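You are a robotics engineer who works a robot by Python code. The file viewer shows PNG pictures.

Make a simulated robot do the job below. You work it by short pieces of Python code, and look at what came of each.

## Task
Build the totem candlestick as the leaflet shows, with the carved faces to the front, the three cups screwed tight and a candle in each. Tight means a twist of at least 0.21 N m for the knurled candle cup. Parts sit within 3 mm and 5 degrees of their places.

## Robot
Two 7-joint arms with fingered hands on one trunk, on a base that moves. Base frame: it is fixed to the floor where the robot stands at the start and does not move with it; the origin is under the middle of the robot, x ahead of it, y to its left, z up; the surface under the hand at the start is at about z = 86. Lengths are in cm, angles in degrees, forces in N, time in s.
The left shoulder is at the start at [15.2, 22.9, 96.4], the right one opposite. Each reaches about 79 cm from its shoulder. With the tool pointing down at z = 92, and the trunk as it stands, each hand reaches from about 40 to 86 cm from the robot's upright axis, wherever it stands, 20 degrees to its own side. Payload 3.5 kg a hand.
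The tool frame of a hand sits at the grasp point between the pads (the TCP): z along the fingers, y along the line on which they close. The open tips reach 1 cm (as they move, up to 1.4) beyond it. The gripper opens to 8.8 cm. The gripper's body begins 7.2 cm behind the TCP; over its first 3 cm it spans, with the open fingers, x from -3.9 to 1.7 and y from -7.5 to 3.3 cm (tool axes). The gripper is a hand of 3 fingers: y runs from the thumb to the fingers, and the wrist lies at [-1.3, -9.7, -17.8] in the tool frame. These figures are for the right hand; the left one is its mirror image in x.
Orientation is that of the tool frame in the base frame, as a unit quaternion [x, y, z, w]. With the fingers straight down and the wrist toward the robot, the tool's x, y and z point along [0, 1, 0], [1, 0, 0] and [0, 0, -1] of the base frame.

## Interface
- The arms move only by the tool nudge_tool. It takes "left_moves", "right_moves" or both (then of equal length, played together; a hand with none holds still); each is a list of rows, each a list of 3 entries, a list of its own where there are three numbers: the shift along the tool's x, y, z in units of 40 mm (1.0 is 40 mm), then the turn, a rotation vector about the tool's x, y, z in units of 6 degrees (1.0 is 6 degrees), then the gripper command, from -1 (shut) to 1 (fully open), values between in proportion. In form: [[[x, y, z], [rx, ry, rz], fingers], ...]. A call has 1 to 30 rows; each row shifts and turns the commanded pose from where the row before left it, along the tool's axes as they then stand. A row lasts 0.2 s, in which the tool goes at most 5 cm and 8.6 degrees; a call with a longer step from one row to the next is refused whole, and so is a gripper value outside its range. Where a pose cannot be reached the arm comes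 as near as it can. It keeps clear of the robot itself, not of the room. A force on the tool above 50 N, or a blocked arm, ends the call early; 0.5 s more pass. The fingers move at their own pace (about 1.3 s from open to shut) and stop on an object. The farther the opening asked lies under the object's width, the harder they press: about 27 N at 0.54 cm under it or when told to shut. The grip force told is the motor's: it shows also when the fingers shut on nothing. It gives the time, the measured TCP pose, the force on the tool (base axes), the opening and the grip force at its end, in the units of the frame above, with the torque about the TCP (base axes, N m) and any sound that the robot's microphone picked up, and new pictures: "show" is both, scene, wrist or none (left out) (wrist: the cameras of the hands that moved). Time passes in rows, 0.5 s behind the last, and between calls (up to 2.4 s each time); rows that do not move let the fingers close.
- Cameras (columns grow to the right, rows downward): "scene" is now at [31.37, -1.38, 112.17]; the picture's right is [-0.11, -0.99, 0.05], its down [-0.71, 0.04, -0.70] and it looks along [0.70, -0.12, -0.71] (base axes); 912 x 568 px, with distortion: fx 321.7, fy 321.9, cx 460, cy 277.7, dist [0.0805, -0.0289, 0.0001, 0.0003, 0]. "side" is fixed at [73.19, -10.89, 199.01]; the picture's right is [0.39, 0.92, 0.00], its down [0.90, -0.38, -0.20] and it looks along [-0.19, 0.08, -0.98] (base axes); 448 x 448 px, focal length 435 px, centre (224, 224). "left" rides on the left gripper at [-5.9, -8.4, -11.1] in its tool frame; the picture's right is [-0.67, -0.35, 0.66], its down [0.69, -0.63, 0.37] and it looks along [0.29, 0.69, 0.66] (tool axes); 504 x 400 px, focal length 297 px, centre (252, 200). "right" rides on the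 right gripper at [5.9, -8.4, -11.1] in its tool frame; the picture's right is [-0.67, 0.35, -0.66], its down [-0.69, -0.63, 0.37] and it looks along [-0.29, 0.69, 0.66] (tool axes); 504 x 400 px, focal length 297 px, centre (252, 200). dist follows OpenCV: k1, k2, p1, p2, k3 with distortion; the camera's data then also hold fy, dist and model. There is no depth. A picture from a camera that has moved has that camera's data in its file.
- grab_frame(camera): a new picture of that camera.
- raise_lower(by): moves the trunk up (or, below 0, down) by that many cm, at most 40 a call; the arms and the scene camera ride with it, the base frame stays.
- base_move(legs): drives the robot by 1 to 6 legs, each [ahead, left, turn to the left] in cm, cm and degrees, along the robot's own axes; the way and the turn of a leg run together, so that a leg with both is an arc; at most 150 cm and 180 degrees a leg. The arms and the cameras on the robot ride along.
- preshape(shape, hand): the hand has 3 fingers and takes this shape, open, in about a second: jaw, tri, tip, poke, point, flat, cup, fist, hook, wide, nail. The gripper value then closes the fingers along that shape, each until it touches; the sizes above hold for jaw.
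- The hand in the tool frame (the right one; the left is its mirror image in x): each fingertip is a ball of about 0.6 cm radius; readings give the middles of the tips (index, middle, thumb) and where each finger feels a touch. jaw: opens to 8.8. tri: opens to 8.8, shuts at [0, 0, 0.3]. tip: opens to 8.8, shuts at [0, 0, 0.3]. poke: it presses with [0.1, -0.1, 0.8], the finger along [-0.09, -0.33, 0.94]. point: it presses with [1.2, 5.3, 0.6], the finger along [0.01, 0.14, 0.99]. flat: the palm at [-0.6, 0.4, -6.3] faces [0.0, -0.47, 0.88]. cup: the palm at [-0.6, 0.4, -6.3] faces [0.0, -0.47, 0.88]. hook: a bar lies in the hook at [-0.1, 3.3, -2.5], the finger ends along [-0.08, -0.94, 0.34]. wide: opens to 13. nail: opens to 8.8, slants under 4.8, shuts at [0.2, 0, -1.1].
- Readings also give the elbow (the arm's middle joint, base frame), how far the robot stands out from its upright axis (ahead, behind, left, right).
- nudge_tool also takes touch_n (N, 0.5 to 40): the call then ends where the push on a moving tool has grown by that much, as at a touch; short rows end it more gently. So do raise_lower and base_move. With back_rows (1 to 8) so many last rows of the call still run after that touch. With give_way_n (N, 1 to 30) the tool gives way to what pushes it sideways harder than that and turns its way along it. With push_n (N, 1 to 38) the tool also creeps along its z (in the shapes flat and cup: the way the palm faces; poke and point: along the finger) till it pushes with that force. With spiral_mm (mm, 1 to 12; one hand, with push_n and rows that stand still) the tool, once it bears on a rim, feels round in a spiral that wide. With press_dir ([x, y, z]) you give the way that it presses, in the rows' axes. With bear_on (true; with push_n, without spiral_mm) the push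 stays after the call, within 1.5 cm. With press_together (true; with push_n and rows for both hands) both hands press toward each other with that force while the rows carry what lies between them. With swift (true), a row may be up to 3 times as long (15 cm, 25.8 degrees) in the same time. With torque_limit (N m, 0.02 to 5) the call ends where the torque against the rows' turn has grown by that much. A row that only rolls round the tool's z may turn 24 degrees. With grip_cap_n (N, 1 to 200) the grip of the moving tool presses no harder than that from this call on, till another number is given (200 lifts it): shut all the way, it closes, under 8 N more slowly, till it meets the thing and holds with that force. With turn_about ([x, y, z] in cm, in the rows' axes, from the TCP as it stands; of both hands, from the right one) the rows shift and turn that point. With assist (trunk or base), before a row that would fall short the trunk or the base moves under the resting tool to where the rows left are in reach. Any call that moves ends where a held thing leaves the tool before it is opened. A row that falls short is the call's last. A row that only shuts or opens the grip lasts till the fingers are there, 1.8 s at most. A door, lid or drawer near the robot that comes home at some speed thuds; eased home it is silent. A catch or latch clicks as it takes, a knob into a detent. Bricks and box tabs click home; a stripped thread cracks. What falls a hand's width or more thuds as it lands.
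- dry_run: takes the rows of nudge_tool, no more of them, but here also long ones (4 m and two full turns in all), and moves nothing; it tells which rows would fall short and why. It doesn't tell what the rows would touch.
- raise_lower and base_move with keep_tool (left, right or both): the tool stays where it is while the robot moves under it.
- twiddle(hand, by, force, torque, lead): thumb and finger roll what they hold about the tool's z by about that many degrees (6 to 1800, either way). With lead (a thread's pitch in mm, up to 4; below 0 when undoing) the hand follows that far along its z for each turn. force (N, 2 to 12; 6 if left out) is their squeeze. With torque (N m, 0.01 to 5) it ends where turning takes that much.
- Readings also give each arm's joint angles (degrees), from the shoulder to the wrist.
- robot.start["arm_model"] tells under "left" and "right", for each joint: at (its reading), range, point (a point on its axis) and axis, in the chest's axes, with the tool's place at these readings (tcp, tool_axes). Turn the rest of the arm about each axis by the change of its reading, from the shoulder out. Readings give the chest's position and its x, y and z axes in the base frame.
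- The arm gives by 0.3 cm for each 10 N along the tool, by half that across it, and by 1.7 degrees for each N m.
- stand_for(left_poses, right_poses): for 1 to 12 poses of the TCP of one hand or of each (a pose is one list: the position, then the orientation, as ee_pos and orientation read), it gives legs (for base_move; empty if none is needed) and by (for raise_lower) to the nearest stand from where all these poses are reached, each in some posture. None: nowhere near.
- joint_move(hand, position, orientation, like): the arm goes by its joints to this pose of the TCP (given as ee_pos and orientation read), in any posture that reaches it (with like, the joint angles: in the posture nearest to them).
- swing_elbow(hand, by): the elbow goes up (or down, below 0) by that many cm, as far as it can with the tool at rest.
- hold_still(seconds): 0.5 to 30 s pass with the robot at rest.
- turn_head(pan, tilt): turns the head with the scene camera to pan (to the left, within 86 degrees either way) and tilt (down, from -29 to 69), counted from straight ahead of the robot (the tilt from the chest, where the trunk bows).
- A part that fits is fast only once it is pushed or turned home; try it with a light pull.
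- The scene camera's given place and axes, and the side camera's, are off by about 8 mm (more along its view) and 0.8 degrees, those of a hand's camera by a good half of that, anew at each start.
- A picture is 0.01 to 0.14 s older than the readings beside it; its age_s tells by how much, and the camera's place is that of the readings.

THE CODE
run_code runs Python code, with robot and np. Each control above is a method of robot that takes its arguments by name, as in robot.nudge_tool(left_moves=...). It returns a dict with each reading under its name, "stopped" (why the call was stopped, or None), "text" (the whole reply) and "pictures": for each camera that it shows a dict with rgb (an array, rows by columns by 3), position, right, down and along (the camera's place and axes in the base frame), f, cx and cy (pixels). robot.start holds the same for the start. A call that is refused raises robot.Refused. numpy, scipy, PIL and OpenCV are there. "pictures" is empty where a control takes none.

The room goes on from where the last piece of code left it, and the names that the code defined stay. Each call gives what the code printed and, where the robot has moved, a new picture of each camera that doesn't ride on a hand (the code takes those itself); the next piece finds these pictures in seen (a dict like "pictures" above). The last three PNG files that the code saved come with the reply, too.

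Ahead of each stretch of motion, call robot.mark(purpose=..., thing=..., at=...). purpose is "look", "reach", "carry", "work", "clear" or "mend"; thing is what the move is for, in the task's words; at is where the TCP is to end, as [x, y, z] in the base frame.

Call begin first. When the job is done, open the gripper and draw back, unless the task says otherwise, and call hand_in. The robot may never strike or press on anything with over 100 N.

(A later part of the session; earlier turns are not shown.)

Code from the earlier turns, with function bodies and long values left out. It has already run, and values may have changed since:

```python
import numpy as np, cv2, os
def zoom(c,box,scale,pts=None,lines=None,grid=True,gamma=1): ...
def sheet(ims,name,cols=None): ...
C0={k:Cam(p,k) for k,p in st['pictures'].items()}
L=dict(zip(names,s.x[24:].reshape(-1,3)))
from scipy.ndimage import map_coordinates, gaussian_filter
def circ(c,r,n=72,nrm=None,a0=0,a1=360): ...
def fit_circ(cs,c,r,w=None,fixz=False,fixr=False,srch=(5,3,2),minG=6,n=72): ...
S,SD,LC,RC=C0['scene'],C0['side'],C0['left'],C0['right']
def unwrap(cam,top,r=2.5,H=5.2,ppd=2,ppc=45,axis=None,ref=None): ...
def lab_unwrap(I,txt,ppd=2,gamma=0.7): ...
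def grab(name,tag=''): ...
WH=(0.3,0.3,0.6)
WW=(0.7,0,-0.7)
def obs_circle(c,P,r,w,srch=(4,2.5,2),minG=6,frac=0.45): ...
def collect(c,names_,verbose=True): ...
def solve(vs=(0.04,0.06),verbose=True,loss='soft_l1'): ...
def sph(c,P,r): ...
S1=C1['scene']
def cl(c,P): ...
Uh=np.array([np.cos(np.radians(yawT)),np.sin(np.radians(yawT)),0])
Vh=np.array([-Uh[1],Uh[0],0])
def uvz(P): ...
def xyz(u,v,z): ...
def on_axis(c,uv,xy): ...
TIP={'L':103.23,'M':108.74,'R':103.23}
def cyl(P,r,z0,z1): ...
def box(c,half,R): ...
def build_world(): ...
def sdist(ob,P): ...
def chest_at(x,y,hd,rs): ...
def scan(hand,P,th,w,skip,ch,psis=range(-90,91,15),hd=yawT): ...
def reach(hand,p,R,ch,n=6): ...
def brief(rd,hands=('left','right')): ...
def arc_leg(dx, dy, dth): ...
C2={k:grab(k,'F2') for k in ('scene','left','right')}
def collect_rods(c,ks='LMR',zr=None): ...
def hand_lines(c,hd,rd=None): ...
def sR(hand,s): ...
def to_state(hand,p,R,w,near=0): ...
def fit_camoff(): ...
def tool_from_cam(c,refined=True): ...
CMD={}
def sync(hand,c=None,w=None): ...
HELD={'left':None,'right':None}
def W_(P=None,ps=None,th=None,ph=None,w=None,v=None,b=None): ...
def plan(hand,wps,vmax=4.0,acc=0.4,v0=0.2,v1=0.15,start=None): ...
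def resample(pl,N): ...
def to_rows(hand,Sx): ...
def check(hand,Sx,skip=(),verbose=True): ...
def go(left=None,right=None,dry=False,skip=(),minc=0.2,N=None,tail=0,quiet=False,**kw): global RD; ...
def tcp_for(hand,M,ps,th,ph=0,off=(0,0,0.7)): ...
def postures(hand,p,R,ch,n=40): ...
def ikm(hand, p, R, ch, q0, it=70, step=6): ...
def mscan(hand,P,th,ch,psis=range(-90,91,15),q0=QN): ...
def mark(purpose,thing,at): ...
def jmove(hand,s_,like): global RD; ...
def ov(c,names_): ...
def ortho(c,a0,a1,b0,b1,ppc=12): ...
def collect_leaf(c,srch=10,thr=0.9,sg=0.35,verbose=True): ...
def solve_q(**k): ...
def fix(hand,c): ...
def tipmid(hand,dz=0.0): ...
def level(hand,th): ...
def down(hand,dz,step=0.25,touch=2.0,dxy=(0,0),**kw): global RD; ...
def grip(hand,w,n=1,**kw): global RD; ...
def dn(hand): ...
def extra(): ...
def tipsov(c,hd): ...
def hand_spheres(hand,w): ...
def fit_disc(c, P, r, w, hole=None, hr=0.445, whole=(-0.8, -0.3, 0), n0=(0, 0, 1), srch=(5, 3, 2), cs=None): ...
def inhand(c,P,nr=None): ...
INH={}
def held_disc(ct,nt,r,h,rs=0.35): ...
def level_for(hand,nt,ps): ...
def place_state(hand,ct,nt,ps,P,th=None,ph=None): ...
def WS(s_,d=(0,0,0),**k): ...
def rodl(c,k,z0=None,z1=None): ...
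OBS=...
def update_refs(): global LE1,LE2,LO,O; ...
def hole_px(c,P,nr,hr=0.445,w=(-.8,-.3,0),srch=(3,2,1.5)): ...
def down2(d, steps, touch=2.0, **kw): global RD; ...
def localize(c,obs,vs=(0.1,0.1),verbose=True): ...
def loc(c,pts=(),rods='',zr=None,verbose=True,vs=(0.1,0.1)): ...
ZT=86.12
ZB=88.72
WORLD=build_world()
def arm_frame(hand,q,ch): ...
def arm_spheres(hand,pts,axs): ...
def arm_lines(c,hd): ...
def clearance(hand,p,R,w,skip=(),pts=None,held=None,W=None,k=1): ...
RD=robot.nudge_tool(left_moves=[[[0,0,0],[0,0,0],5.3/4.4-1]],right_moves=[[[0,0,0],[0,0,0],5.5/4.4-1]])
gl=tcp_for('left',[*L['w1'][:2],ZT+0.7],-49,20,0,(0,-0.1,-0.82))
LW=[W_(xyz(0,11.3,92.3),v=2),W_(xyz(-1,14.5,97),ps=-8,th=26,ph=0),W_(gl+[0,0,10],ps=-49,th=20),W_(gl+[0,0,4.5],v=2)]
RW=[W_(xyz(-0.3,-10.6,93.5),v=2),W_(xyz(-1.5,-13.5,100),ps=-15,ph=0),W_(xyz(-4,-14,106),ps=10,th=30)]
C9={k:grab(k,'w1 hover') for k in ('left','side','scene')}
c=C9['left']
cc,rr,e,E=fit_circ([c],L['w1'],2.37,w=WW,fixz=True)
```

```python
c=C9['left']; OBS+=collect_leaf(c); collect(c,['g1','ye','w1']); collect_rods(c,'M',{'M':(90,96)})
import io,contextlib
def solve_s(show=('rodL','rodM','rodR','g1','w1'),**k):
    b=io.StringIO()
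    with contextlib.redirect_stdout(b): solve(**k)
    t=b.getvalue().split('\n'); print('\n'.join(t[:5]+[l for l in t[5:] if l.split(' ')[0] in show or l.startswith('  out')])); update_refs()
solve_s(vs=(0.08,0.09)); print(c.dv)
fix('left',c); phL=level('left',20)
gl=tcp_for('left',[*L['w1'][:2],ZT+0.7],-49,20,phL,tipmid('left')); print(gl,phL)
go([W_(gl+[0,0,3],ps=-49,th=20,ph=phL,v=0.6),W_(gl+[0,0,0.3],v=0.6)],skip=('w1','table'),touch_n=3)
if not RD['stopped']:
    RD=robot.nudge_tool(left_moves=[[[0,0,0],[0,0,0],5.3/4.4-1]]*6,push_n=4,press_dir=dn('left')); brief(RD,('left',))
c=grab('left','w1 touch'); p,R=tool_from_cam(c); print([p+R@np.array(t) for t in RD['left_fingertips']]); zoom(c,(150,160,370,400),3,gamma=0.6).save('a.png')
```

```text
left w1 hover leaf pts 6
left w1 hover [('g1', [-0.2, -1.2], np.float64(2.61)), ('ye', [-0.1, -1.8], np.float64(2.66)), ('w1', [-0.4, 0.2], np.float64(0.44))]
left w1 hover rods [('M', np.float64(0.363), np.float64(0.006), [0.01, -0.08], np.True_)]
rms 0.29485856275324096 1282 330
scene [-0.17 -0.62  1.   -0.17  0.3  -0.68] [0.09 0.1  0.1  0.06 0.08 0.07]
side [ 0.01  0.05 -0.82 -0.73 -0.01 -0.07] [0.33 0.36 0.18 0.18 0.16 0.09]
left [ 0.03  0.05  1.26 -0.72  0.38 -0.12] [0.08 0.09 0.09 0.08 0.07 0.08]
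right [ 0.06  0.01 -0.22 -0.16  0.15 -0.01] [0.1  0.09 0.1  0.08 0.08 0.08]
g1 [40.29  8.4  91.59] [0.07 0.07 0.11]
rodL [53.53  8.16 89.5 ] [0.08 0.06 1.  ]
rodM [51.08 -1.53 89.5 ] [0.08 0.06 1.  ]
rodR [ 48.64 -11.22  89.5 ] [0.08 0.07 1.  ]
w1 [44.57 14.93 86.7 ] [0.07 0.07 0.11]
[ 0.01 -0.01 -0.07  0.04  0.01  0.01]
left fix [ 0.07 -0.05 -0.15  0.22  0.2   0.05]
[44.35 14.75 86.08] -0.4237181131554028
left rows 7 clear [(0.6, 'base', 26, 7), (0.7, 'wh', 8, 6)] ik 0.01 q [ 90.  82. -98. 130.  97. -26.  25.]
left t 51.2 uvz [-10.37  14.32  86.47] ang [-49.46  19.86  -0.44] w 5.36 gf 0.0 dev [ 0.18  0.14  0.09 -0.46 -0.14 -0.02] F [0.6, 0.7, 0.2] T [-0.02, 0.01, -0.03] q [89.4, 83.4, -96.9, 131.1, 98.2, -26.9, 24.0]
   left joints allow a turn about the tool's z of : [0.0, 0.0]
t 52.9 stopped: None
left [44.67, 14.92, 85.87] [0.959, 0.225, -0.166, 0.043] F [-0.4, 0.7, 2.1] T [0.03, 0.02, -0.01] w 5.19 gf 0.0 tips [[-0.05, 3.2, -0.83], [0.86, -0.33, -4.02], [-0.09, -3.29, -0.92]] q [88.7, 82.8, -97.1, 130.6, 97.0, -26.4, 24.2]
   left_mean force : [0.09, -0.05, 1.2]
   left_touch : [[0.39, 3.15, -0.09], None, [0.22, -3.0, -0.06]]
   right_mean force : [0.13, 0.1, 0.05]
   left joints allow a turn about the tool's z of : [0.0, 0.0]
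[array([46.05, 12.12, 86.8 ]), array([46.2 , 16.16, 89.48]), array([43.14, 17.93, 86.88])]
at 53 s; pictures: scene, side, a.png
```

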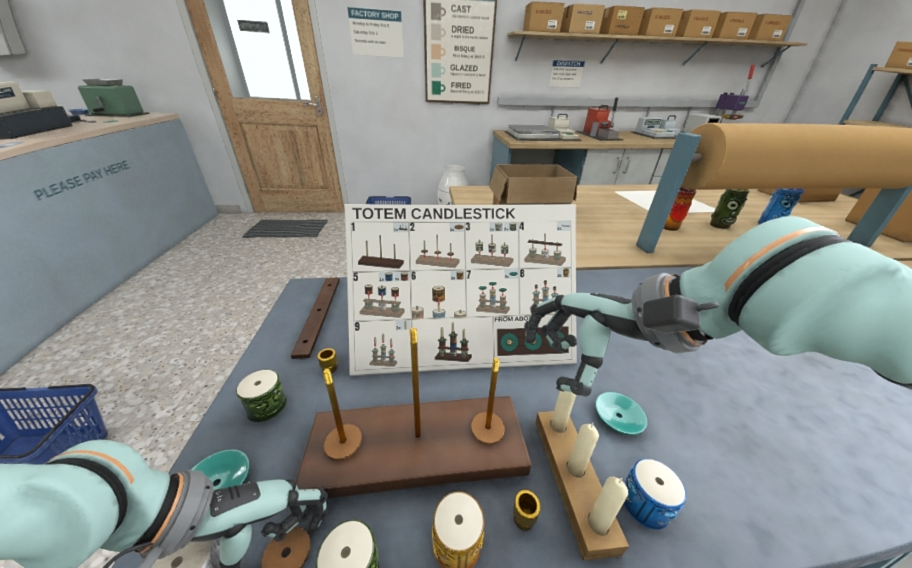

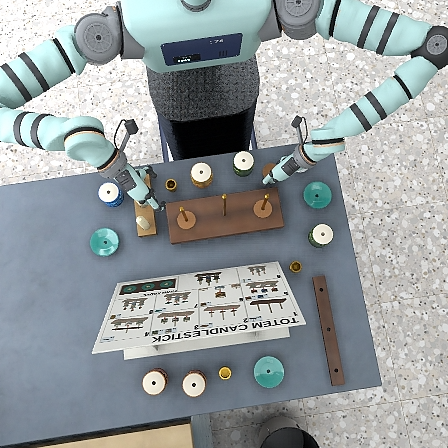

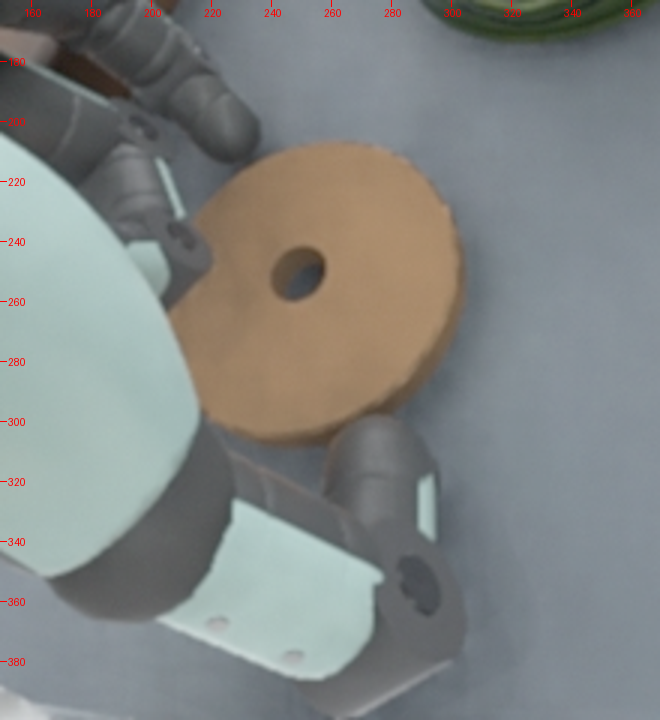

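```python
grip('left',0,n=1,grip_cap_n=4,push_n=4,press_dir=dn('left'))
cg=grab('left','w1 gripped'); fix('left',cg); P,nr,e,n=fit_disc(cg,L['w1'],2.372,WW,True); INH['left']=inhand(cg,P,nr); print(P,np.degrees(nr[:2]),e,n,INH['left'])
if 4.05<RD['left_gripper_width']<4.6 and RD['left_gripper_force']>3:
    HELD['left']=held_disc(*INH['left'],2.37,0.55); WORLD.pop('w1')
    ct,nt=INH['left']; sM=place_state('left',ct+[0.1,0,0.15],nt,12,[*L['rodM'][:2],TIP['M']+1.4],th=23,ph=-2)
    LW=[W_(CMD['left'][:3]+[0,0,1.6],v=0.8,b=0.5),W_(CMD['left'][:3]+[0,0,12],v=3),WS(sM,[-4,4.5,1.5],v=3.5),WS(sM,[0,0,1.6],v=2.5),WS(sM,v=1)]
    go(LW+[WS(sM,[0,0,-3]),W_(sM[:3]-[0,0,20.3],th=29)],dry=True,skip=('table','base','rodM'))
    mark('carry','washer',sM); go(LW,skip=('table',))
```

```text
left t 53.6 stop: None pos [44.42, 14.84, 85.89] w 4.25 gf 4.1 F [0.6, -0.4, 0.3] tips [[-0.01, 2.82, -1.03], [0.86, -0.33, -4.02], [-0.06, -2.77, -1.11]]
   left_touch : [[0.03, 2.4, -0.82], None, [-0.03, -2.42, -0.64]]
left fix [-0.02  0.09 -0.6  -0.27 -0.19  0.06]
[44.5  15.   86.69] [ 0.26 -1.82] 0.14582915412742983 64 (array([-0.1 , -0.06, -0.93]), array([-0.35,  0.04, -0.94]))
left rows 23 clear [(0.4, 'wh', 9, 0), (3.0, 'rodL', 30, 22), (5.0, 'g1', 61, 5)] ik 0.02 q [ 109.   45. -105.  122.   53.  -72.  167.]
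every row is in reach
left fingertips at the last pose, as now bent (base frame): [[54.1, -1.5, 89.8], [51.0, 0.8, 91.9], [48.5, -1.3, 89.7]]
left rows 17 clear [(0.4, 'wh', 9, 0), (1.7, 'rodM', 55, 17), (4.3, 'rodL', 13, 9), (4.8, 'g1', 61, 5)] ik 0.02 q [135.  54. -96. 116.  98. -74. 139.]
STOPPED: stopped in row 12 (left hand): the held thing left the tool; the commanded pose is now the measured one
left t 56.5 uvz [ -6.98   7.63 105.62] ang [-12.45  21.95  -1.1 ] w 2.98 gf 0.1 dev [0. 0. 0. 0. 0. 0.] F [-0.2, -0.5, 0.3] T [0.0, 0.02, -0.02] q [123.5, 79.0, -89.9, 137.0, 94.9, -58.3, 106.1]
   left joints allow a turn about the tool's z of : [30.0, -90.0]
   heard : thud
   stopped in row 12 (left hand) : the held thing left the tool; the commanded pose is now the measured one
at 57 s; pictures: scene, side
```

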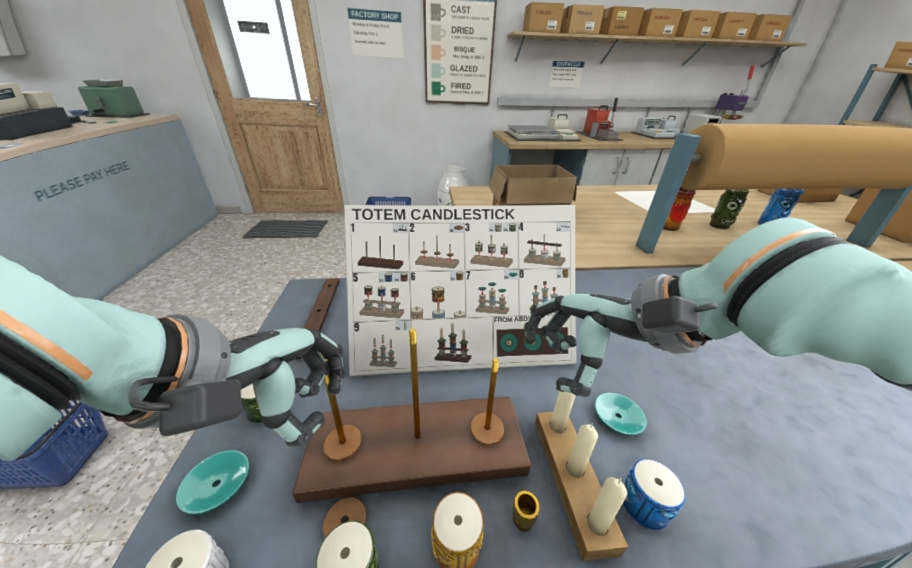

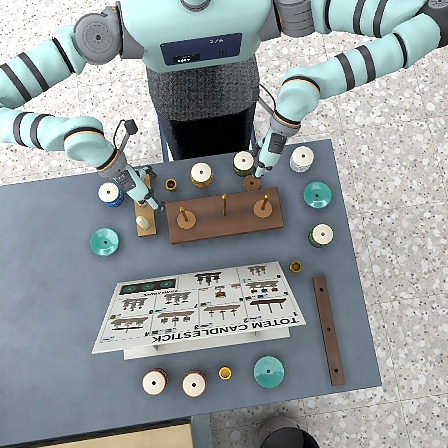

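```python
HELD['left']=None; CMD['left'][6]=3.0
CA={k:grab(k,'dropped') for k in ('left','side','scene')}
loc(CA['scene'],['ye','bl','d1','d2','wh'],'LMR',{'L':(90.5,99),'R':(90.5,100),'M':(90,105)})
c=CA['scene']; P=c.onz((345,516),L['w1'][2]); P,nr,e,n=fit_disc(c,P,2.372,WW,True,cs=[c,CA['side']]); print(uvz(P),np.degrees(nr[:2]),e,n); Pw1=P
z=obs_circle(c,L['g1'],2.54,WH); print('g1 shift px',z[0]-c.proj(L['g1'])); z=obs_circle(CA['side'],L['g1'],2.54,WH); print(z and z[0]-CA['side'].proj(L['g1']))
sheet([zoom(c,(280,440,420,568),5),zoom(CA['side'],(215,140,295,215),8.5),zoom(CA['left'],(0,0,504,400),1.5)],'a.png',2)
```

```text
scene dropped dv [ 0.01 -0.01 -0.01  0.    0.02  0.  ] n 43 rms 0.23
[-7.95  8.6  86.66] [ 0.78 -3.17] 0.12100053185781855 160
g1 shift px [-0.05 -0.08]
[-0.04 -0.06]
at 57 s; pictures: a.png
```

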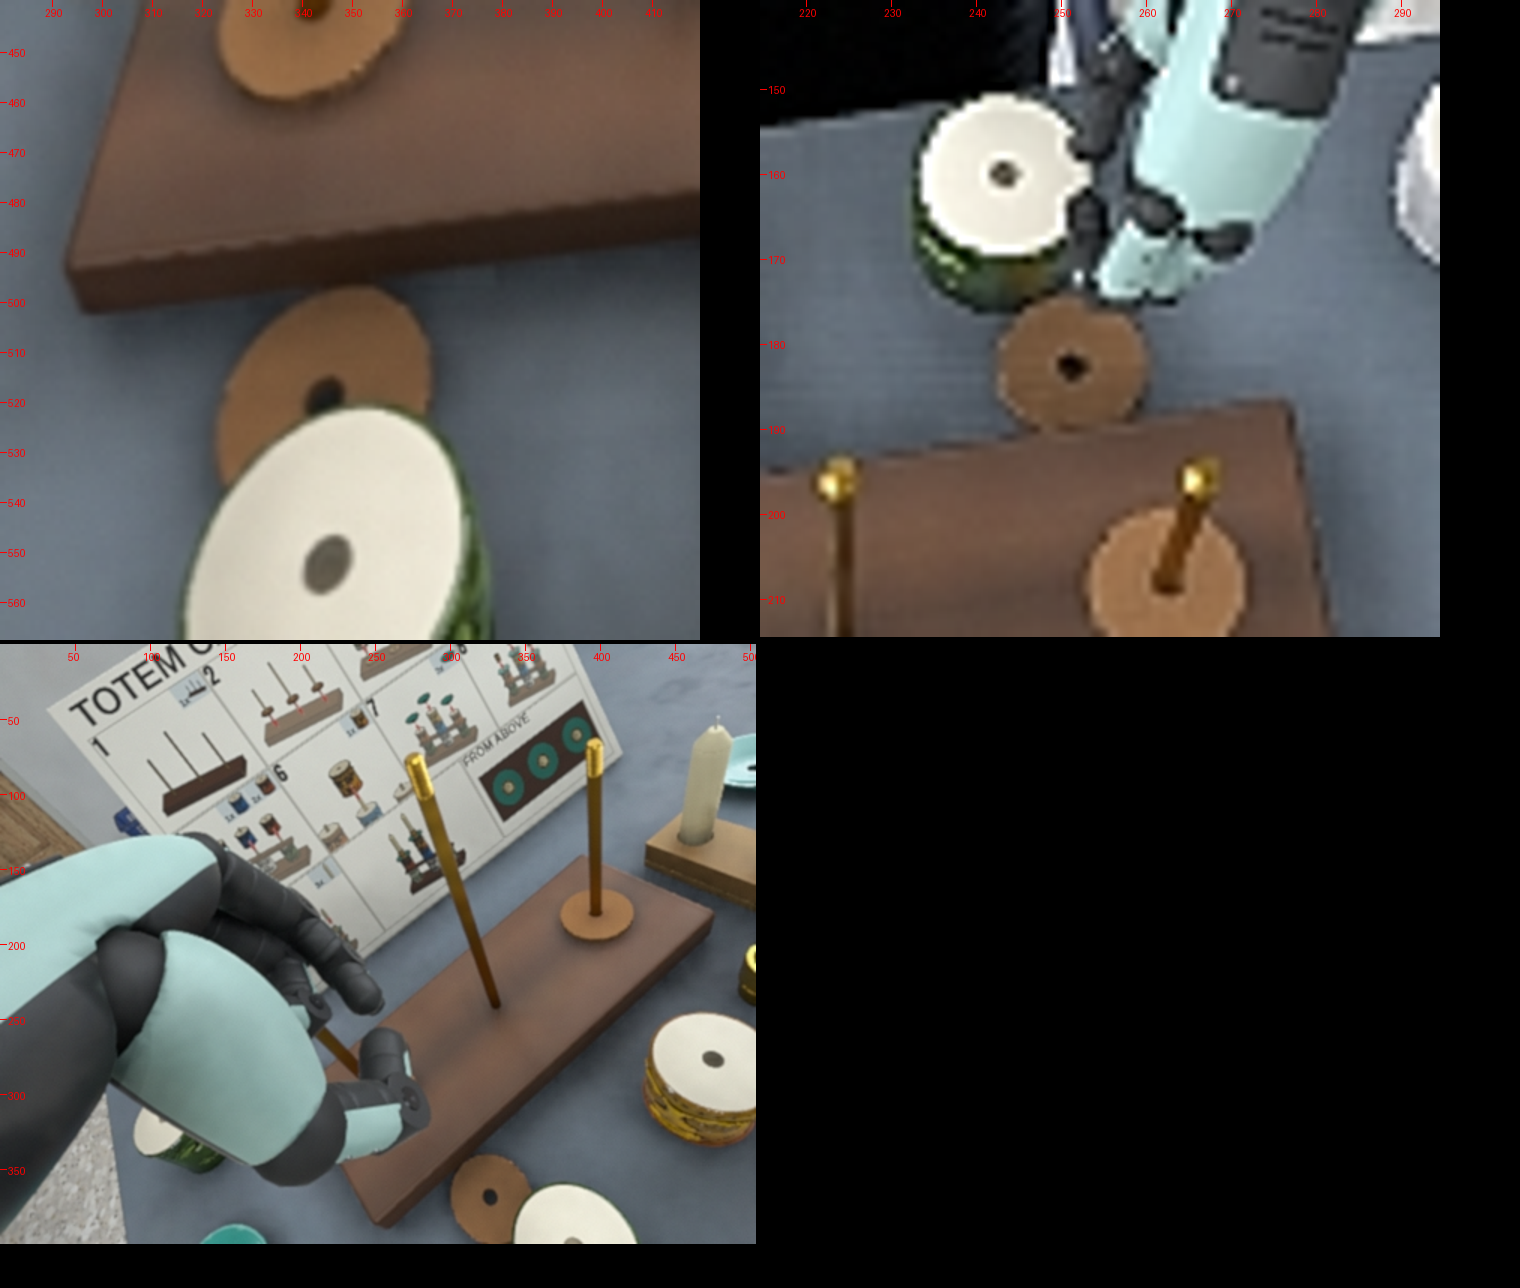

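```python
L['w1b']=np.r_[Pw1[:2],L['w1'][2]]; WORLD['w1']=cyl(L['w1b'],2.37,ZT,86.7)
loc(CA['left'],['ye'],'MR',{'R':(90.5,100),'M':(90,105)}); fix('left',CA['left'])
c=CA['left']; print(uvz(fit_circ([c],L['w1b'],2.38,w=WW,fixz=True)[0]))
gl=tcp_for('left',[*L['w1b'][:2],ZT+0.7],-88,0,0,(0,-0.05,-0.82))
LW=[W_(xyz(-8.5,9.5,101),ps=-55,th=8,ph=0,w=5.3),W_(gl+[0,0,9],ps=-88,th=0),W_(gl+[0,0,3.5],v=2)]
go(LW+[W_(gl)],dry=True,skip=('table','w1'))
mark('mend','washer',gl); go(LW,skip=('table','w1'))
c=grab('left','w1b hover'); cc,rr,e,E=fit_circ([c],L['w1b'],2.38,w=WW,fixz=True); print(uvz(cc),rr,e,len(E[0]),RD['left_fingertips'])
zoom(c,(0,0,504,400),2,lines=ov(c,['g1','ye'])+[cl(c,circ(cc,2.38))]).save('a.png')
```

```text
left dropped dv [ 0.06 -0.02 -0.03  0.02  0.06 -0.02] n 26 rms 0.3
left fix [-0.19 -0.1  -0.07  0.02  0.01  0.16]
[-7.99  8.62 86.7 ]
left rows 15 clear [(0.6, 'base', 26, 15), (1.2, 'g1', 18, 14), (4.4, 'rodL', 26, 5)] ik 0.01 q [ 88.  66. -87. 120. 110. -44. -11.]
every row is in reach
left fingertips at the last pose, as now bent (base frame): [[45.3, 8.3, 87.0], [46.4, 8.9, 90.0], [45.7, 10.0, 87.1]]
left rows 13 clear [(1.9, 'g1', 15, 13), (4.4, 'rodL', 26, 5)] ik 0.01 q [ 92.  68. -85. 121. 115. -47. -10.]
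left t 60.4 uvz [-7.76  8.56 89.54] ang [-88.12   0.11  -0.01] w 5.12 gf 0.2 dev [ 0.18 -0.04  0.04 -0.12  0.11 -0.01] F [0.1, -0.9, -0.1] T [0.0, 0.0, -0.01] q [92.1, 68.8, -83.8, 122.8, 115.7, -47.6, -9.6]
   left joints allow a turn about the tool's z of : [90.0, -110.0]
[-7.91  8.76 86.7 ] 2.3626948001744497 0.12447661926253191 40 [[-0.02, 3.2, -0.81], [0.65, -0.33, -3.91], [-0.07, -3.25, -0.92]]
at 60 s; pictures: scene, side, a.png
```

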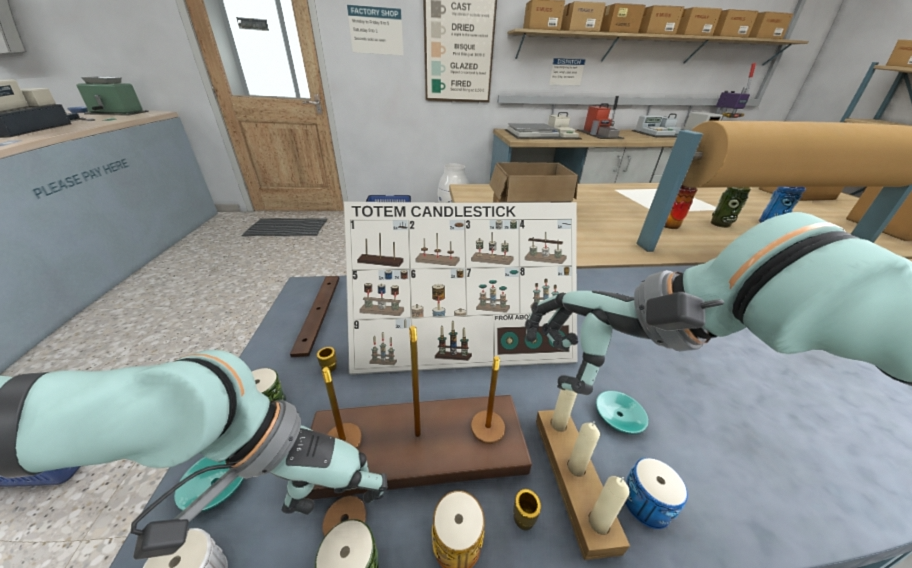

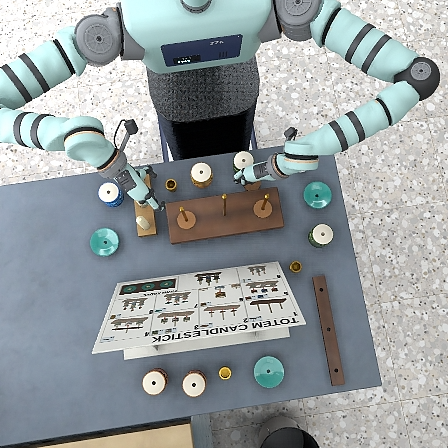

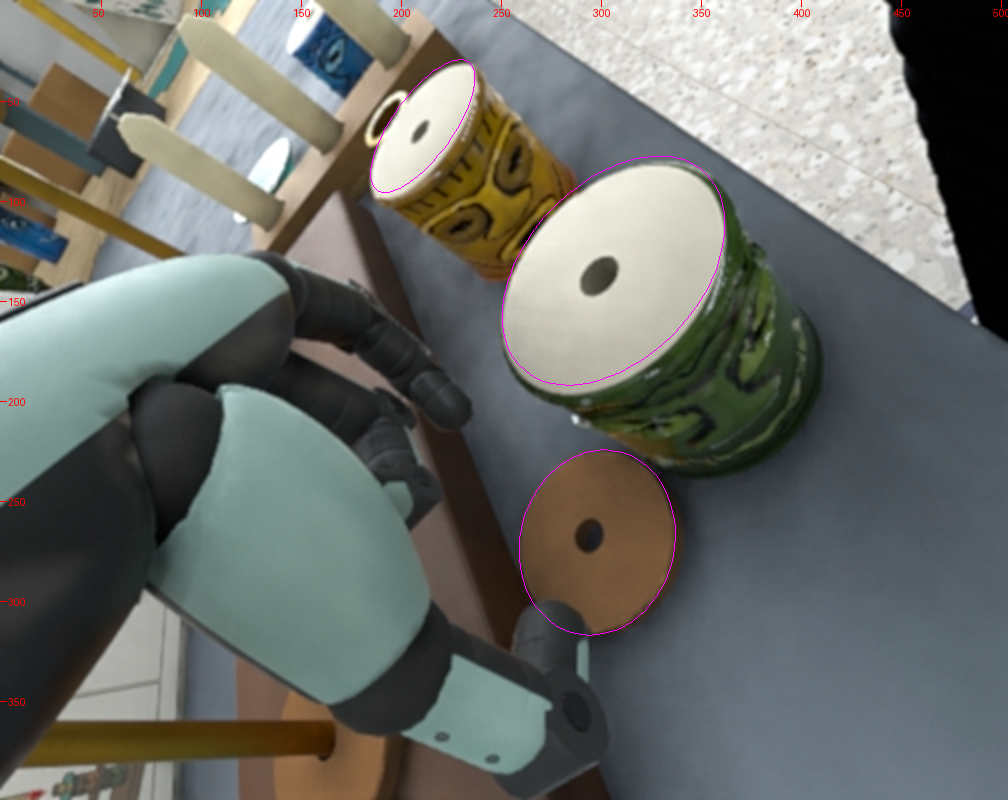

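```python
fix('left',c); phL=level('left',0); CW=c
gl=tcp_for('left',[*cc[:2],ZT+0.68],-88,0,phL,tipmid('left')); print(gl,phL)
go([W_(gl+[0,0,2.2],ps=-88,th=0,ph=phL,v=0.7),W_(gl+[0,0,0.25],v=0.7)],skip=('w1','table'),touch_n=3)
if not RD['stopped']:
    RD=robot.nudge_tool(left_moves=[[[0,0,0],[0,0,0],5.3/4.4-1]]*6,push_n=4,press_dir=dn('left')); brief(RD,('left',))
    grip('left',0,n=1,grip_cap_n=4.5,push_n=4,press_dir=dn('left'))
    cg=grab('left','w1 gripped'); fix('left',cg); P,nr,e,n=fit_disc(cg,cc,2.372,WW,True); INH['left']=inhand(cg,P,nr); print(P,np.degrees(nr[:2]),e,n,INH['left'])
    go([W_(CMD['left'][:3]+[0,0,1.2],v=0.6)],skip=('w1','table'),tail=2)
    c1=grab('left','w1 lifted'); P,nr,e,n=fit_disc(c1,P+[0,0,1.2],2.372,WW,True); print(P,np.degrees(nr[:2]),e,n,inhand(c1,P,nr),RD['left_fingertips'])
    sheet([zoom(k,(170,170,340,380),4,gamma=0.6) for k in(cg,c1)],'a.png')
```

```text
left fix [ 0.18  0.11  0.02 -0.1   0.26  0.09]
[45.59  8.85 85.94] -0.9770426087760294
left rows 5 clear [(0.7, 'base', 25, 5), (0.9, 'g1', 18, 4)] ik 0.01 q [ 87.  67. -85. 121. 111. -44. -12.]
left t 62.1 uvz [-7.83  8.64 86.25] ang [-87.65   0.03  -0.81] w 5.12 gf 0.1 dev [ 0.02 -0.09  0.06  0.35  0.03  0.17] F [0.5, -0.3, -0.6] T [-0.02, -0.05, -0.02] q [87.6, 67.1, -85.7, 121.7, 109.4, -42.8, -11.0]
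   left joints allow a turn about the tool's z of : [250.0, -10.0]
t 63.7 stopped: None
left [45.55, 8.66, 85.91] [0.995, -0.102, 0.001, 0.007] F [0.4, 0.6, 4.8] T [0.11, -0.06, 0.02] w 5.12 gf 0.1 tips [[-0.02, 3.2, -0.81], [0.65, -0.33, -3.91], [-0.07, -3.25, -0.92]] q [87.3, 66.8, -85.9, 121.5, 108.6, -42.7, -10.9]
   left_mean force : [0.31, 0.61, 2.32]
   left_touch : [None, None, [0.23, -2.97, -0.25]]
   right_mean force : [0.04, 0.04, -0.25]
   left joints allow a turn about the tool's z of : [250.0, -10.0]
left t 65.2 stop: None pos [45.51, 8.85, 85.6] w 4.27 gf 4.8 F [1.3, 0.2, 2.1] tips [[-0.12, 2.67, -1.14], [0.68, -0.27, -4.78], [-0.12, -2.82, -1.05]]
   left_touch : [[0.06, 2.34, -0.93], None, [-0.14, -2.23, -0.96]]
left fix [-0.2   0.04 -0.67  0.29 -0.01  0.12]
[45.35  8.88 86.56] [-0.72 -1.16] 0.09971462936398602 52 (array([-0.03,  0.05, -1.04]), array([-0.01,  0.04, -1.  ]))
left rows 4 clear [(0.2, 'g1', 19, 0)] ik 0.01 q [ 88.  67. -85. 122. 111. -44. -11.]
left t 66.7 uvz [-7.9   8.69 86.75] ang [-87.54  -0.11  -1.03] w 4.23 gf 4.4 dev [ 0.16 -0.07  0.03  0.17 -0.1  -0.17] F [-0.1, -0.4, -0.1] T [0.01, 0.03, 0.0] q [88.0, 67.7, -85.2, 122.1, 110.3, -43.5, -11.0]
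   left_mean force : [-0.29, 0.25, -0.17]
   left_touch : [[0.09, 2.44, -0.57], None, [-0.04, -2.17, -0.97]]
   right_mean force : [-0.13, -0.22, 0.2]
   left joints allow a turn about the tool's z of : [250.0, -100.0]
[45.47  8.84 87.72] [-4.68 -3.5 ] 0.12722712763601265 63 (array([-0.  ,  0.2 , -0.82]), array([-0.07,  0.09, -0.99])) [[-0.09, 2.77, -1.11], [0.71, -0.24, -4.67], [-0.12, -2.72, -1.08]]
at 67 s; pictures: scene, side, a.png
```

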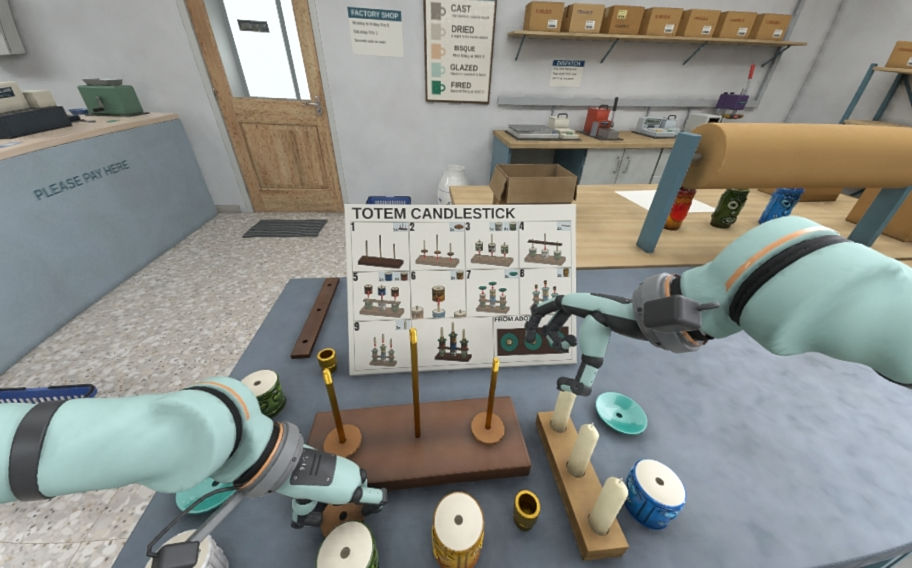

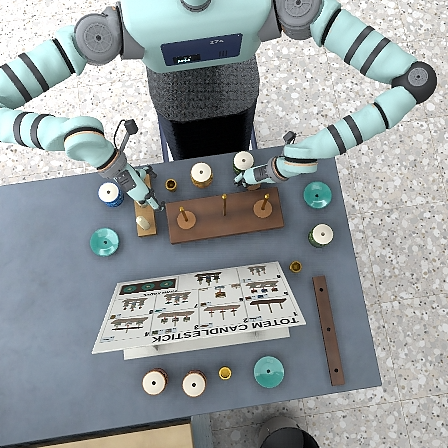

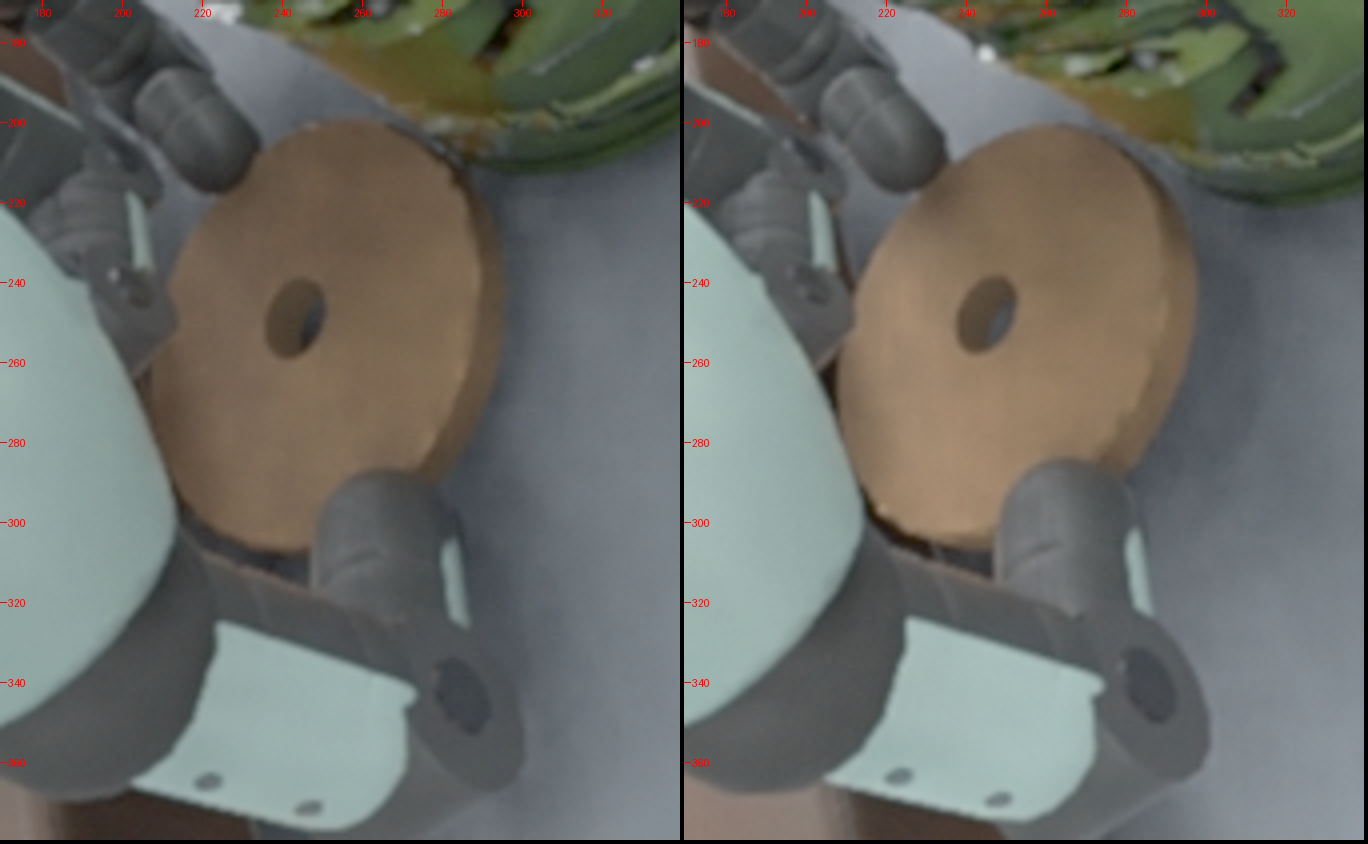

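```python
RD=robot.hold_still(seconds=3); brief(RD,('left',))
c2=grab('left','w1 held'); P,nr,e,n=fit_disc(c2,P,2.372,WW,True); print(P,np.degrees(nr[:2]),e,n,inhand(c2,P,nr))
sheet([zoom(k,(170,170,340,380),4,gamma=0.6) for k in(c1,c2)],'a.png')
```

```text
t 69.7 stopped: None
left [45.56, 8.83, 86.75] [0.995, -0.102, 0.0, 0.009] F [0.4, 0.1, 0.9] T [0.02, 0.01, 0.02] w 4.17 gf 4.6 tips [[0.02, 2.63, -1.13], [0.71, -0.24, -4.67], [0.02, -2.8, -1.07]] q [88.0, 67.7, -85.2, 122.1, 110.3, -43.5, -11.0]
   left_mean force : [-0.05, -0.05, -0.1]
   left_touch : [[0.1, 2.39, -0.53], None, [-0.03, -2.31, -0.88]]
   right_mean force : [-0.02, 0.03, -0.04]
[45.53  8.95 87.75] [-5.06 -2.89] 0.138263724719164 57 (array([ 0.02,  0.08, -0.85]), array([-0.08,  0.08, -0.99]))
at 70 s; pictures: scene, side, a.png
```

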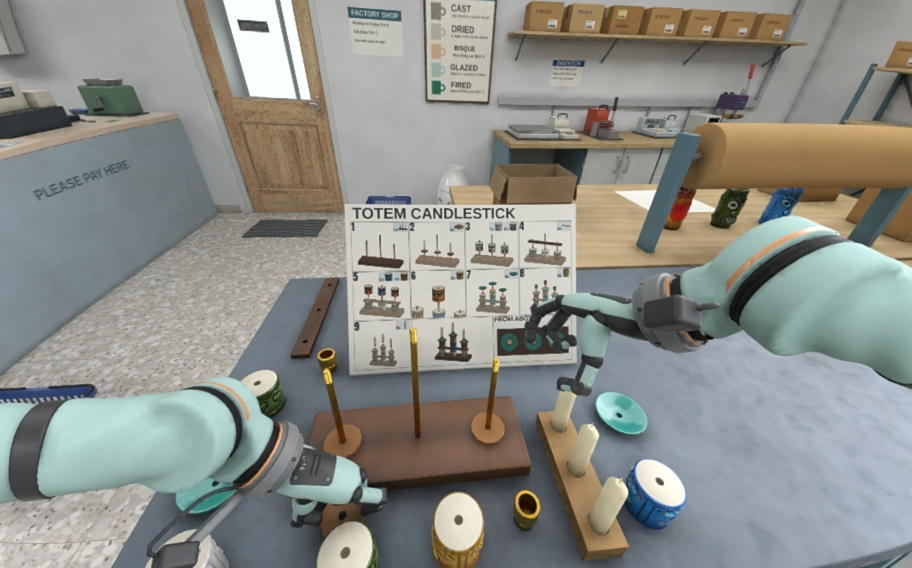

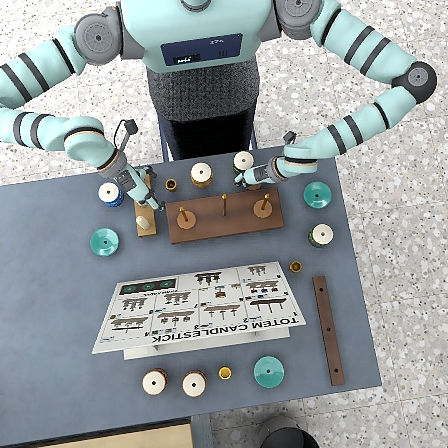

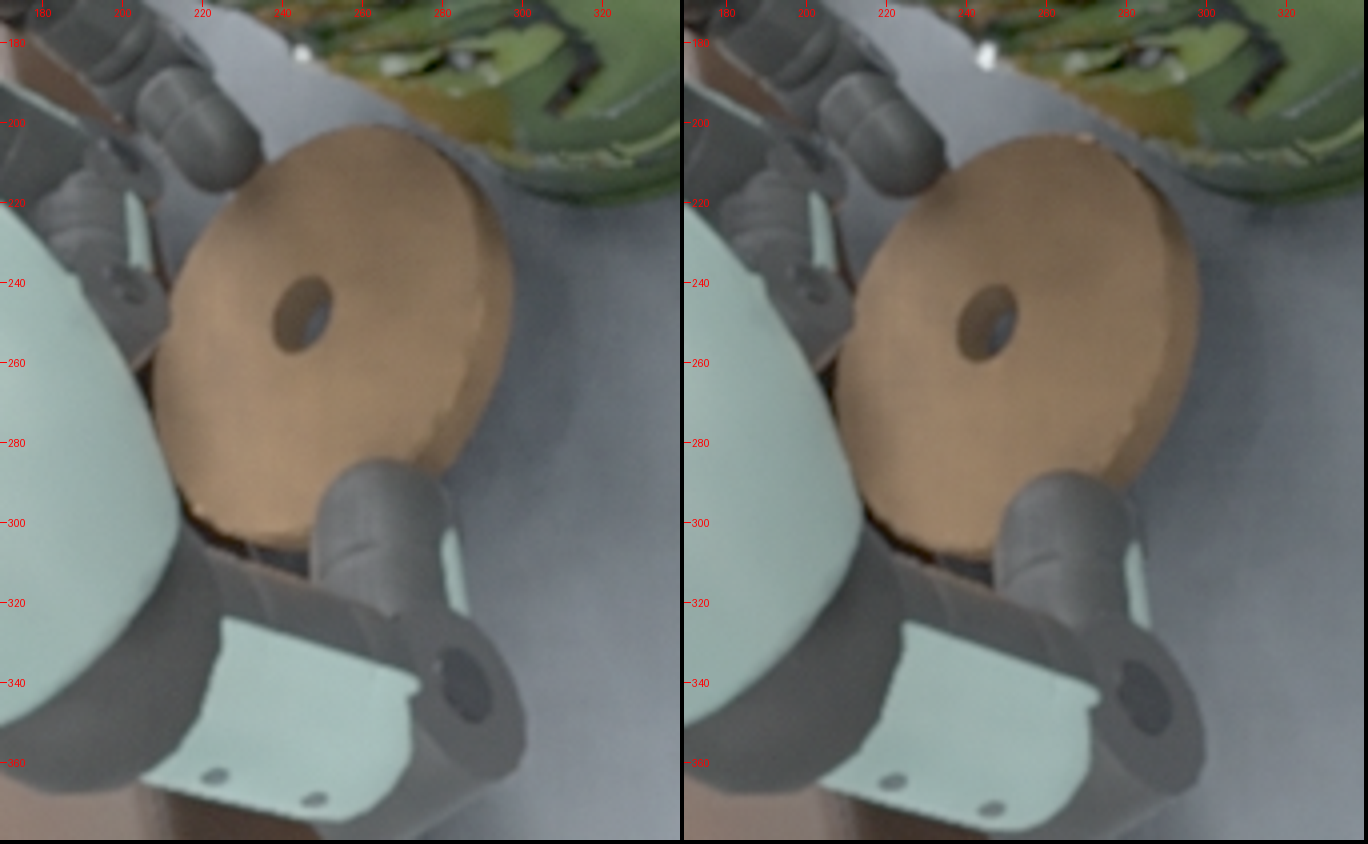

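```python
fix('left',c2); INH['left']=inhand(c2,P,nr); HELD['left']=held_disc(*INH['left'],2.37,0.55); WORLD.pop('w1')
ct,nt=INH['left']; sM=place_state('left',ct,nt,4,[*L['rodM'][:2],TIP['M']+1.3]); print(sM)
LW=[W_(CMD['left'][:3]+0.35*Vh+[0,0,2],v=1,b=1),W_(CMD['left'][:3]+0.6*Vh+[0,0,10],v=2.5),WS(sM,[-3.5,3.5,1.5],v=2.5),WS(sM,[0,0,1.4],v=2),WS(sM,v=1)]
go(LW+[WS(sM,[0,0,-2]),W_(sM[:3]-[0,0,4],th=29,ps=8),W_(sM[:3]-[0,0,20.3])],dry=True,skip=('table','base','rodM'))
mark('carry','washer',sM); go(LW,skip=('table','g1','base'),N=24)
def measure_disc(hand,rod,r=2.372,w=WW,t=0.5,rods='',zr=None,pts=(),spts=('ye','bl','d1','d2'),srods='',szr=None,side_=True):
    c=grab(hand,'hover'); cs_=grab('scene','hover'); loc(c,pts,rods,zr); loc(cs_,spts,srods,szr); p,R=tool_from_cam(c)
    for cs in([c],[c,cs_]):
        P,nr,e,n=fit_disc(c,p+R@INH[hand][0],r,w,True,n0=R@INH[hand][1],cs=cs); print(hand,P,np.degrees(nr[:2]),round(e,2),n,inhand(c,P,nr),'off',(P-t*nr-L['rod'+rod])[:2])
    fix(hand,c); ims=[]
    for k in(c,cs_):
        u=k.proj(P); m=75 if k.name!='scene' else 35
        ims.append(zoom(k,(u[0]-m,u[1]-m,u[0]+m,u[1]+m),350/m,lines=[cl(k,circ(P,r,nrm=nr)),cl(k,circ(P,0.445,nrm=nr))]+rodl(k,rod,TIP[rod]-8),gamma=0.7))
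    sheet(ims,'a.png'); return c,cs_,P,nr
if not RD['stopped']: c,cs_,P,nr=measure_disc('left','M',rods='R',zr={'R':(90.5,100)},srods='MR',szr={'M':(90,102),'R':(90.5,100)})
```

```text
left fix [ 0.13  0.12  0.18  0.26 -0.05  0.01]
[ 51.06  -1.61 108.89   4.     4.33  -4.7    0.  ]
left rows 28 clear [(0.4, 'g1', 61, 0), (2.8, 'rodL', 30, 26)] ik 0.02 q [ 107.   46. -105.  123.   48.  -71.  165.]
every row is in reach
left fingertips at the last pose, as now bent (base frame): [[53.7, -1.6, 89.7], [50.9, 1.1, 92.2], [48.3, -1.0, 89.2]]
left rows 24 clear [(1.5, 'rodM', 59, 24), (3.2, 'wL', 55, 2), (4.2, 'rodL', 31, 4)] ik 0.02 q [ 141.   46. -100.  110.  108.  -82.  124.]
STOPPED: stopped in row 14 (left hand): the held thing left the tool; the commanded pose is now the measured one
left t 72.9 uvz [ -6.24   6.18 102.91] ang [-46.35   1.84  -2.95] w 2.82 gf 0.1 dev [0. 0. 0. 0. 0. 0.] F [0.1, 0.6, 0.1] T [0.0, -0.03, -0.01] q [116.7, 71.9, -86.6, 131.0, 98.0, -55.5, 62.4]
   left joints allow a turn about the tool's z of : [90.0, -120.0]
   stopped in row 14 (left hand) : the held thing left the tool; the commanded pose is now the measured one
at 73 s; pictures: scene, side
```

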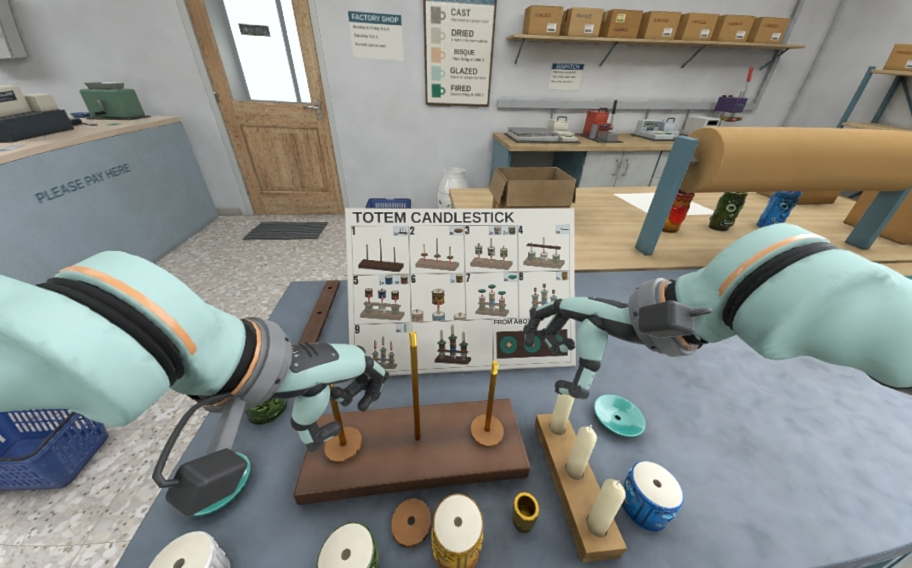

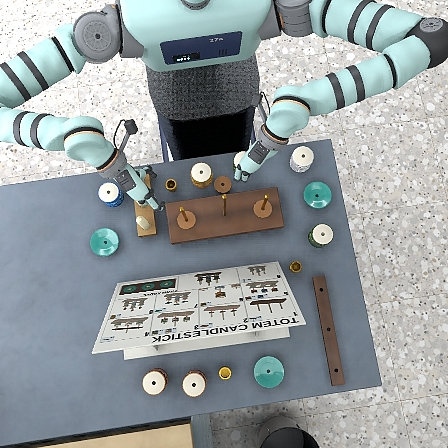

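```python
HELD['left']=None; CMD['left'][6]=2.85
CB={k:grab(k,'dropped2') for k in ('left','side','scene')}
loc(CB['scene'],['bl','d1','d2','wh','g1'],'MR',{'R':(90.5,100),'M':(90,105)})
c=CB['scene']; P=c.onz((411,521),L['w1'][2]); P=fit_circ([c,CB['side']],P,2.37,w=WW,fixz=True)[0]; L['w1c']=P; print(uvz(P))
print('ye shift',obs_circle(c,L['ye'],2.54,WH)[0]-c.proj(L['ye']))
loc(CB['left'],['ye'],'MR',{'R':(90.5,100),'M':(90,105)}); loc(CW,['g1','ye'],'',None)
def symaxis(cam,top,a0,r=2.45,half=38,z0=0.6,z1=4.7,axis=None,ref=None,rng_=12):
    I,ok=unwrap(cam,top,r=r,H=5.4,ppd=2,ppc=20,axis=axis,ref=-Uh if ref is None else ref); rows=slice(int((z0+0.2)*20),int((z1+0.2)*20))
    G=np.log(I.mean(2)+20)[rows]; ok=ok[rows]; G=np.tile(G,(1,3)); ok=np.tile(ok,(1,3))
    wgt=gaussian_filter(ok*1.0,(6,12)); G=gaussian_filter(G,(0.7,1.0))-gaussian_filter(G*ok,(6,12))/np.maximum(wgt,1e-3); G=np.clip(G,-0.35,0.2)
    ok=cv2.erode(ok.astype(np.uint8),np.ones((1,25),np.uint8))>0; o=[]
    ks=np.arange(int((a0-rng_+540)*2),int((a0+rng_+540)*2)+1)
    for k in ks:
        A=G[:,k+1:k+1+2*half]; B=G[:,k-2*half:k][:,::-1]; m=ok[:,k+1:k+1+2*half]&ok[:,k-2*half:k][:,::-1]
        o.append(np.corrcoef(A[m],B[m])[0,1] if m.sum()>300 else -1)
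    o=np.array(o); j=int(np.clip(o.argmax(),1,len(o)-2)); d=(o[j-1]-o[j+1])/(2*(o[j-1]-2*o[j]+o[j+1]))
    v=cam.p-np.asarray(top); rf=-Uh if ref is None else ref; va=np.degrees(np.arctan2(np.cross(rf,v)[2],rf[:2]@v[:2]))
    return round((ks[j]+d)/2-540,1),round(o[j],2),'view %.0f'%va
for nm,cm,a0,hf in[('g1',S,96,30),('g1',S1,96,30),('g1',C9['left'],-84,38),('g1',CW,-84,38),('g1',C2['scene'],6,25),('g1',CB['scene'],6,25),('g2',S,46,45),('g2',C0['left'],46,45),('g2',C2['scene'],46,40),('wh',S,102,28),('wh',S1,102,25),('ye',S,5,25),('ye',S1,5,25),('ye',C9['left'],-85,35),('ye',CW,-85,35),('bl',C2['scene'],-46,25),('bl',CB['scene'],-46,25),('bl',S1,-46,25)]:
    print(nm,cm.name,cm.tag,[symaxis(cm,L[nm],a0,r=r_,half=hf) for r_ in(2.35,2.5)])
sheet([lab_unwrap(unwrap(k,L[n],r=2.42,H=5.4,ref=-Uh)[0],n+' '+k.name+' '+k.tag) for n,k in[('g1',S),('g1',C9['left']),('g1',CW),('g2',S),('wh',S),('wh',S1),('ye',C9['left']),('bl',CB['scene'])]],'a.png',2)
```

```text
scene dropped2 dv [ 0.02 -0.03  0.    0.02  0.04  0.  ] n 41 rms 0.28
[-8.81  0.82 86.7 ]
ye shift [ 0.02 -0.07]
left dropped2 dv [-0.1   0.08 -0.01  0.06  0.05  0.08] n 24 rms 0.41
left w1b hover dv [-0.14 -0.04  0.09 -0.02  0.02  0.02] n 2 rms 0.56
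g1 scene start [(np.float64(106.5), np.float64(0.28), 'view 66'), (np.float64(107.8), np.float64(0.3), 'view 66')]
g1 scene raised [(np.float64(103.1), np.float64(0.23), 'view 41'), (np.float64(101.9), np.float64(0.28), 'view 41')]
g1 left w1 hover [(np.float64(-92.3), np.float64(0.14), 'view -72'), (np.float64(-90.7), np.float64(0.4), 'view -72')]
g1 left w1b hover [(np.float64(-89.1), np.float64(0.69), 'view -85'), (np.float64(-88.7), np.float64(0.72), 'view -85')]
code58:17: RuntimeWarning: invalid value encountered in scalar divide
  o=np.array(o); j=int(np.clip(o.argmax(),1,len(o)-2)); d=(o[j-1]-o[j+1])/(2*(o[j-1]-2*o[j]+o[j+1]))
g1 scene F2 [(np.float64(nan), np.int64(-1), 'view 29'), (np.float64(nan), np.int64(-1), 'view 29')]
g1 scene dropped2 [(np.float64(nan), np.int64(-1), 'view 29'), (np.float64(nan), np.int64(-1), 'view 29')]
g2 scene start [(np.float64(46.5), np.float64(0.77), 'view 46'), (np.float64(46.4), np.float64(0.79), 'view 46')]
g2 left start [(np.float64(46.6), np.float64(0.74), 'view 42'), (np.float64(46.3), np.float64(0.7), 'view 42')]
g2 scene F2 [(np.float64(48.3), np.float64(0.73), 'view 34'), (np.float64(47.4), np.float64(0.76), 'view 34')]
wh scene start [(np.float64(104.4), np.float64(0.77), 'view 77'), (np.float64(102.3), np.float64(0.83), 'view 77')]
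wh scene raised [(np.float64(107.8), np.float64(0.62), 'view 60'), (np.float64(103.4), np.float64(0.76), 'view 60')]
ye scene start [(np.float64(5.7), np.float64(0.81), 'view -0'), (np.float64(5.1), np.float64(0.88), 'view -0')]
ye scene raised [(np.float64(4.2), np.float64(0.91), 'view 9'), (np.float64(4.6), np.float64(0.93), 'view 9')]
ye left w1 hover [(np.float64(-87.3), np.float64(0.85), 'view -77'), (np.float64(-86.6), np.float64(0.88), 'view -77')]
ye left w1b hover [(np.float64(-85.4), np.float64(0.93), 'view -84'), (np.float64(-85.3), np.float64(0.92), 'view -84')]
bl scene F2 [(np.float64(-47.3), np.float64(0.94), 'view -57'), (np.float64(-48.0), np.float64(0.94), 'view -57')]
bl scene dropped2 [(np.float64(-47.4), np.float64(0.93), 'view -57'), (np.float64(-48.0), np.float64(0.93), 'view -57')]
bl scene raised [(np.float64(-48.3), np.float64(0.92), 'view -48'), (np.float64(-48.3), np.float64(0.92), 'view -48')]
at 74 s; pictures: a.png
```

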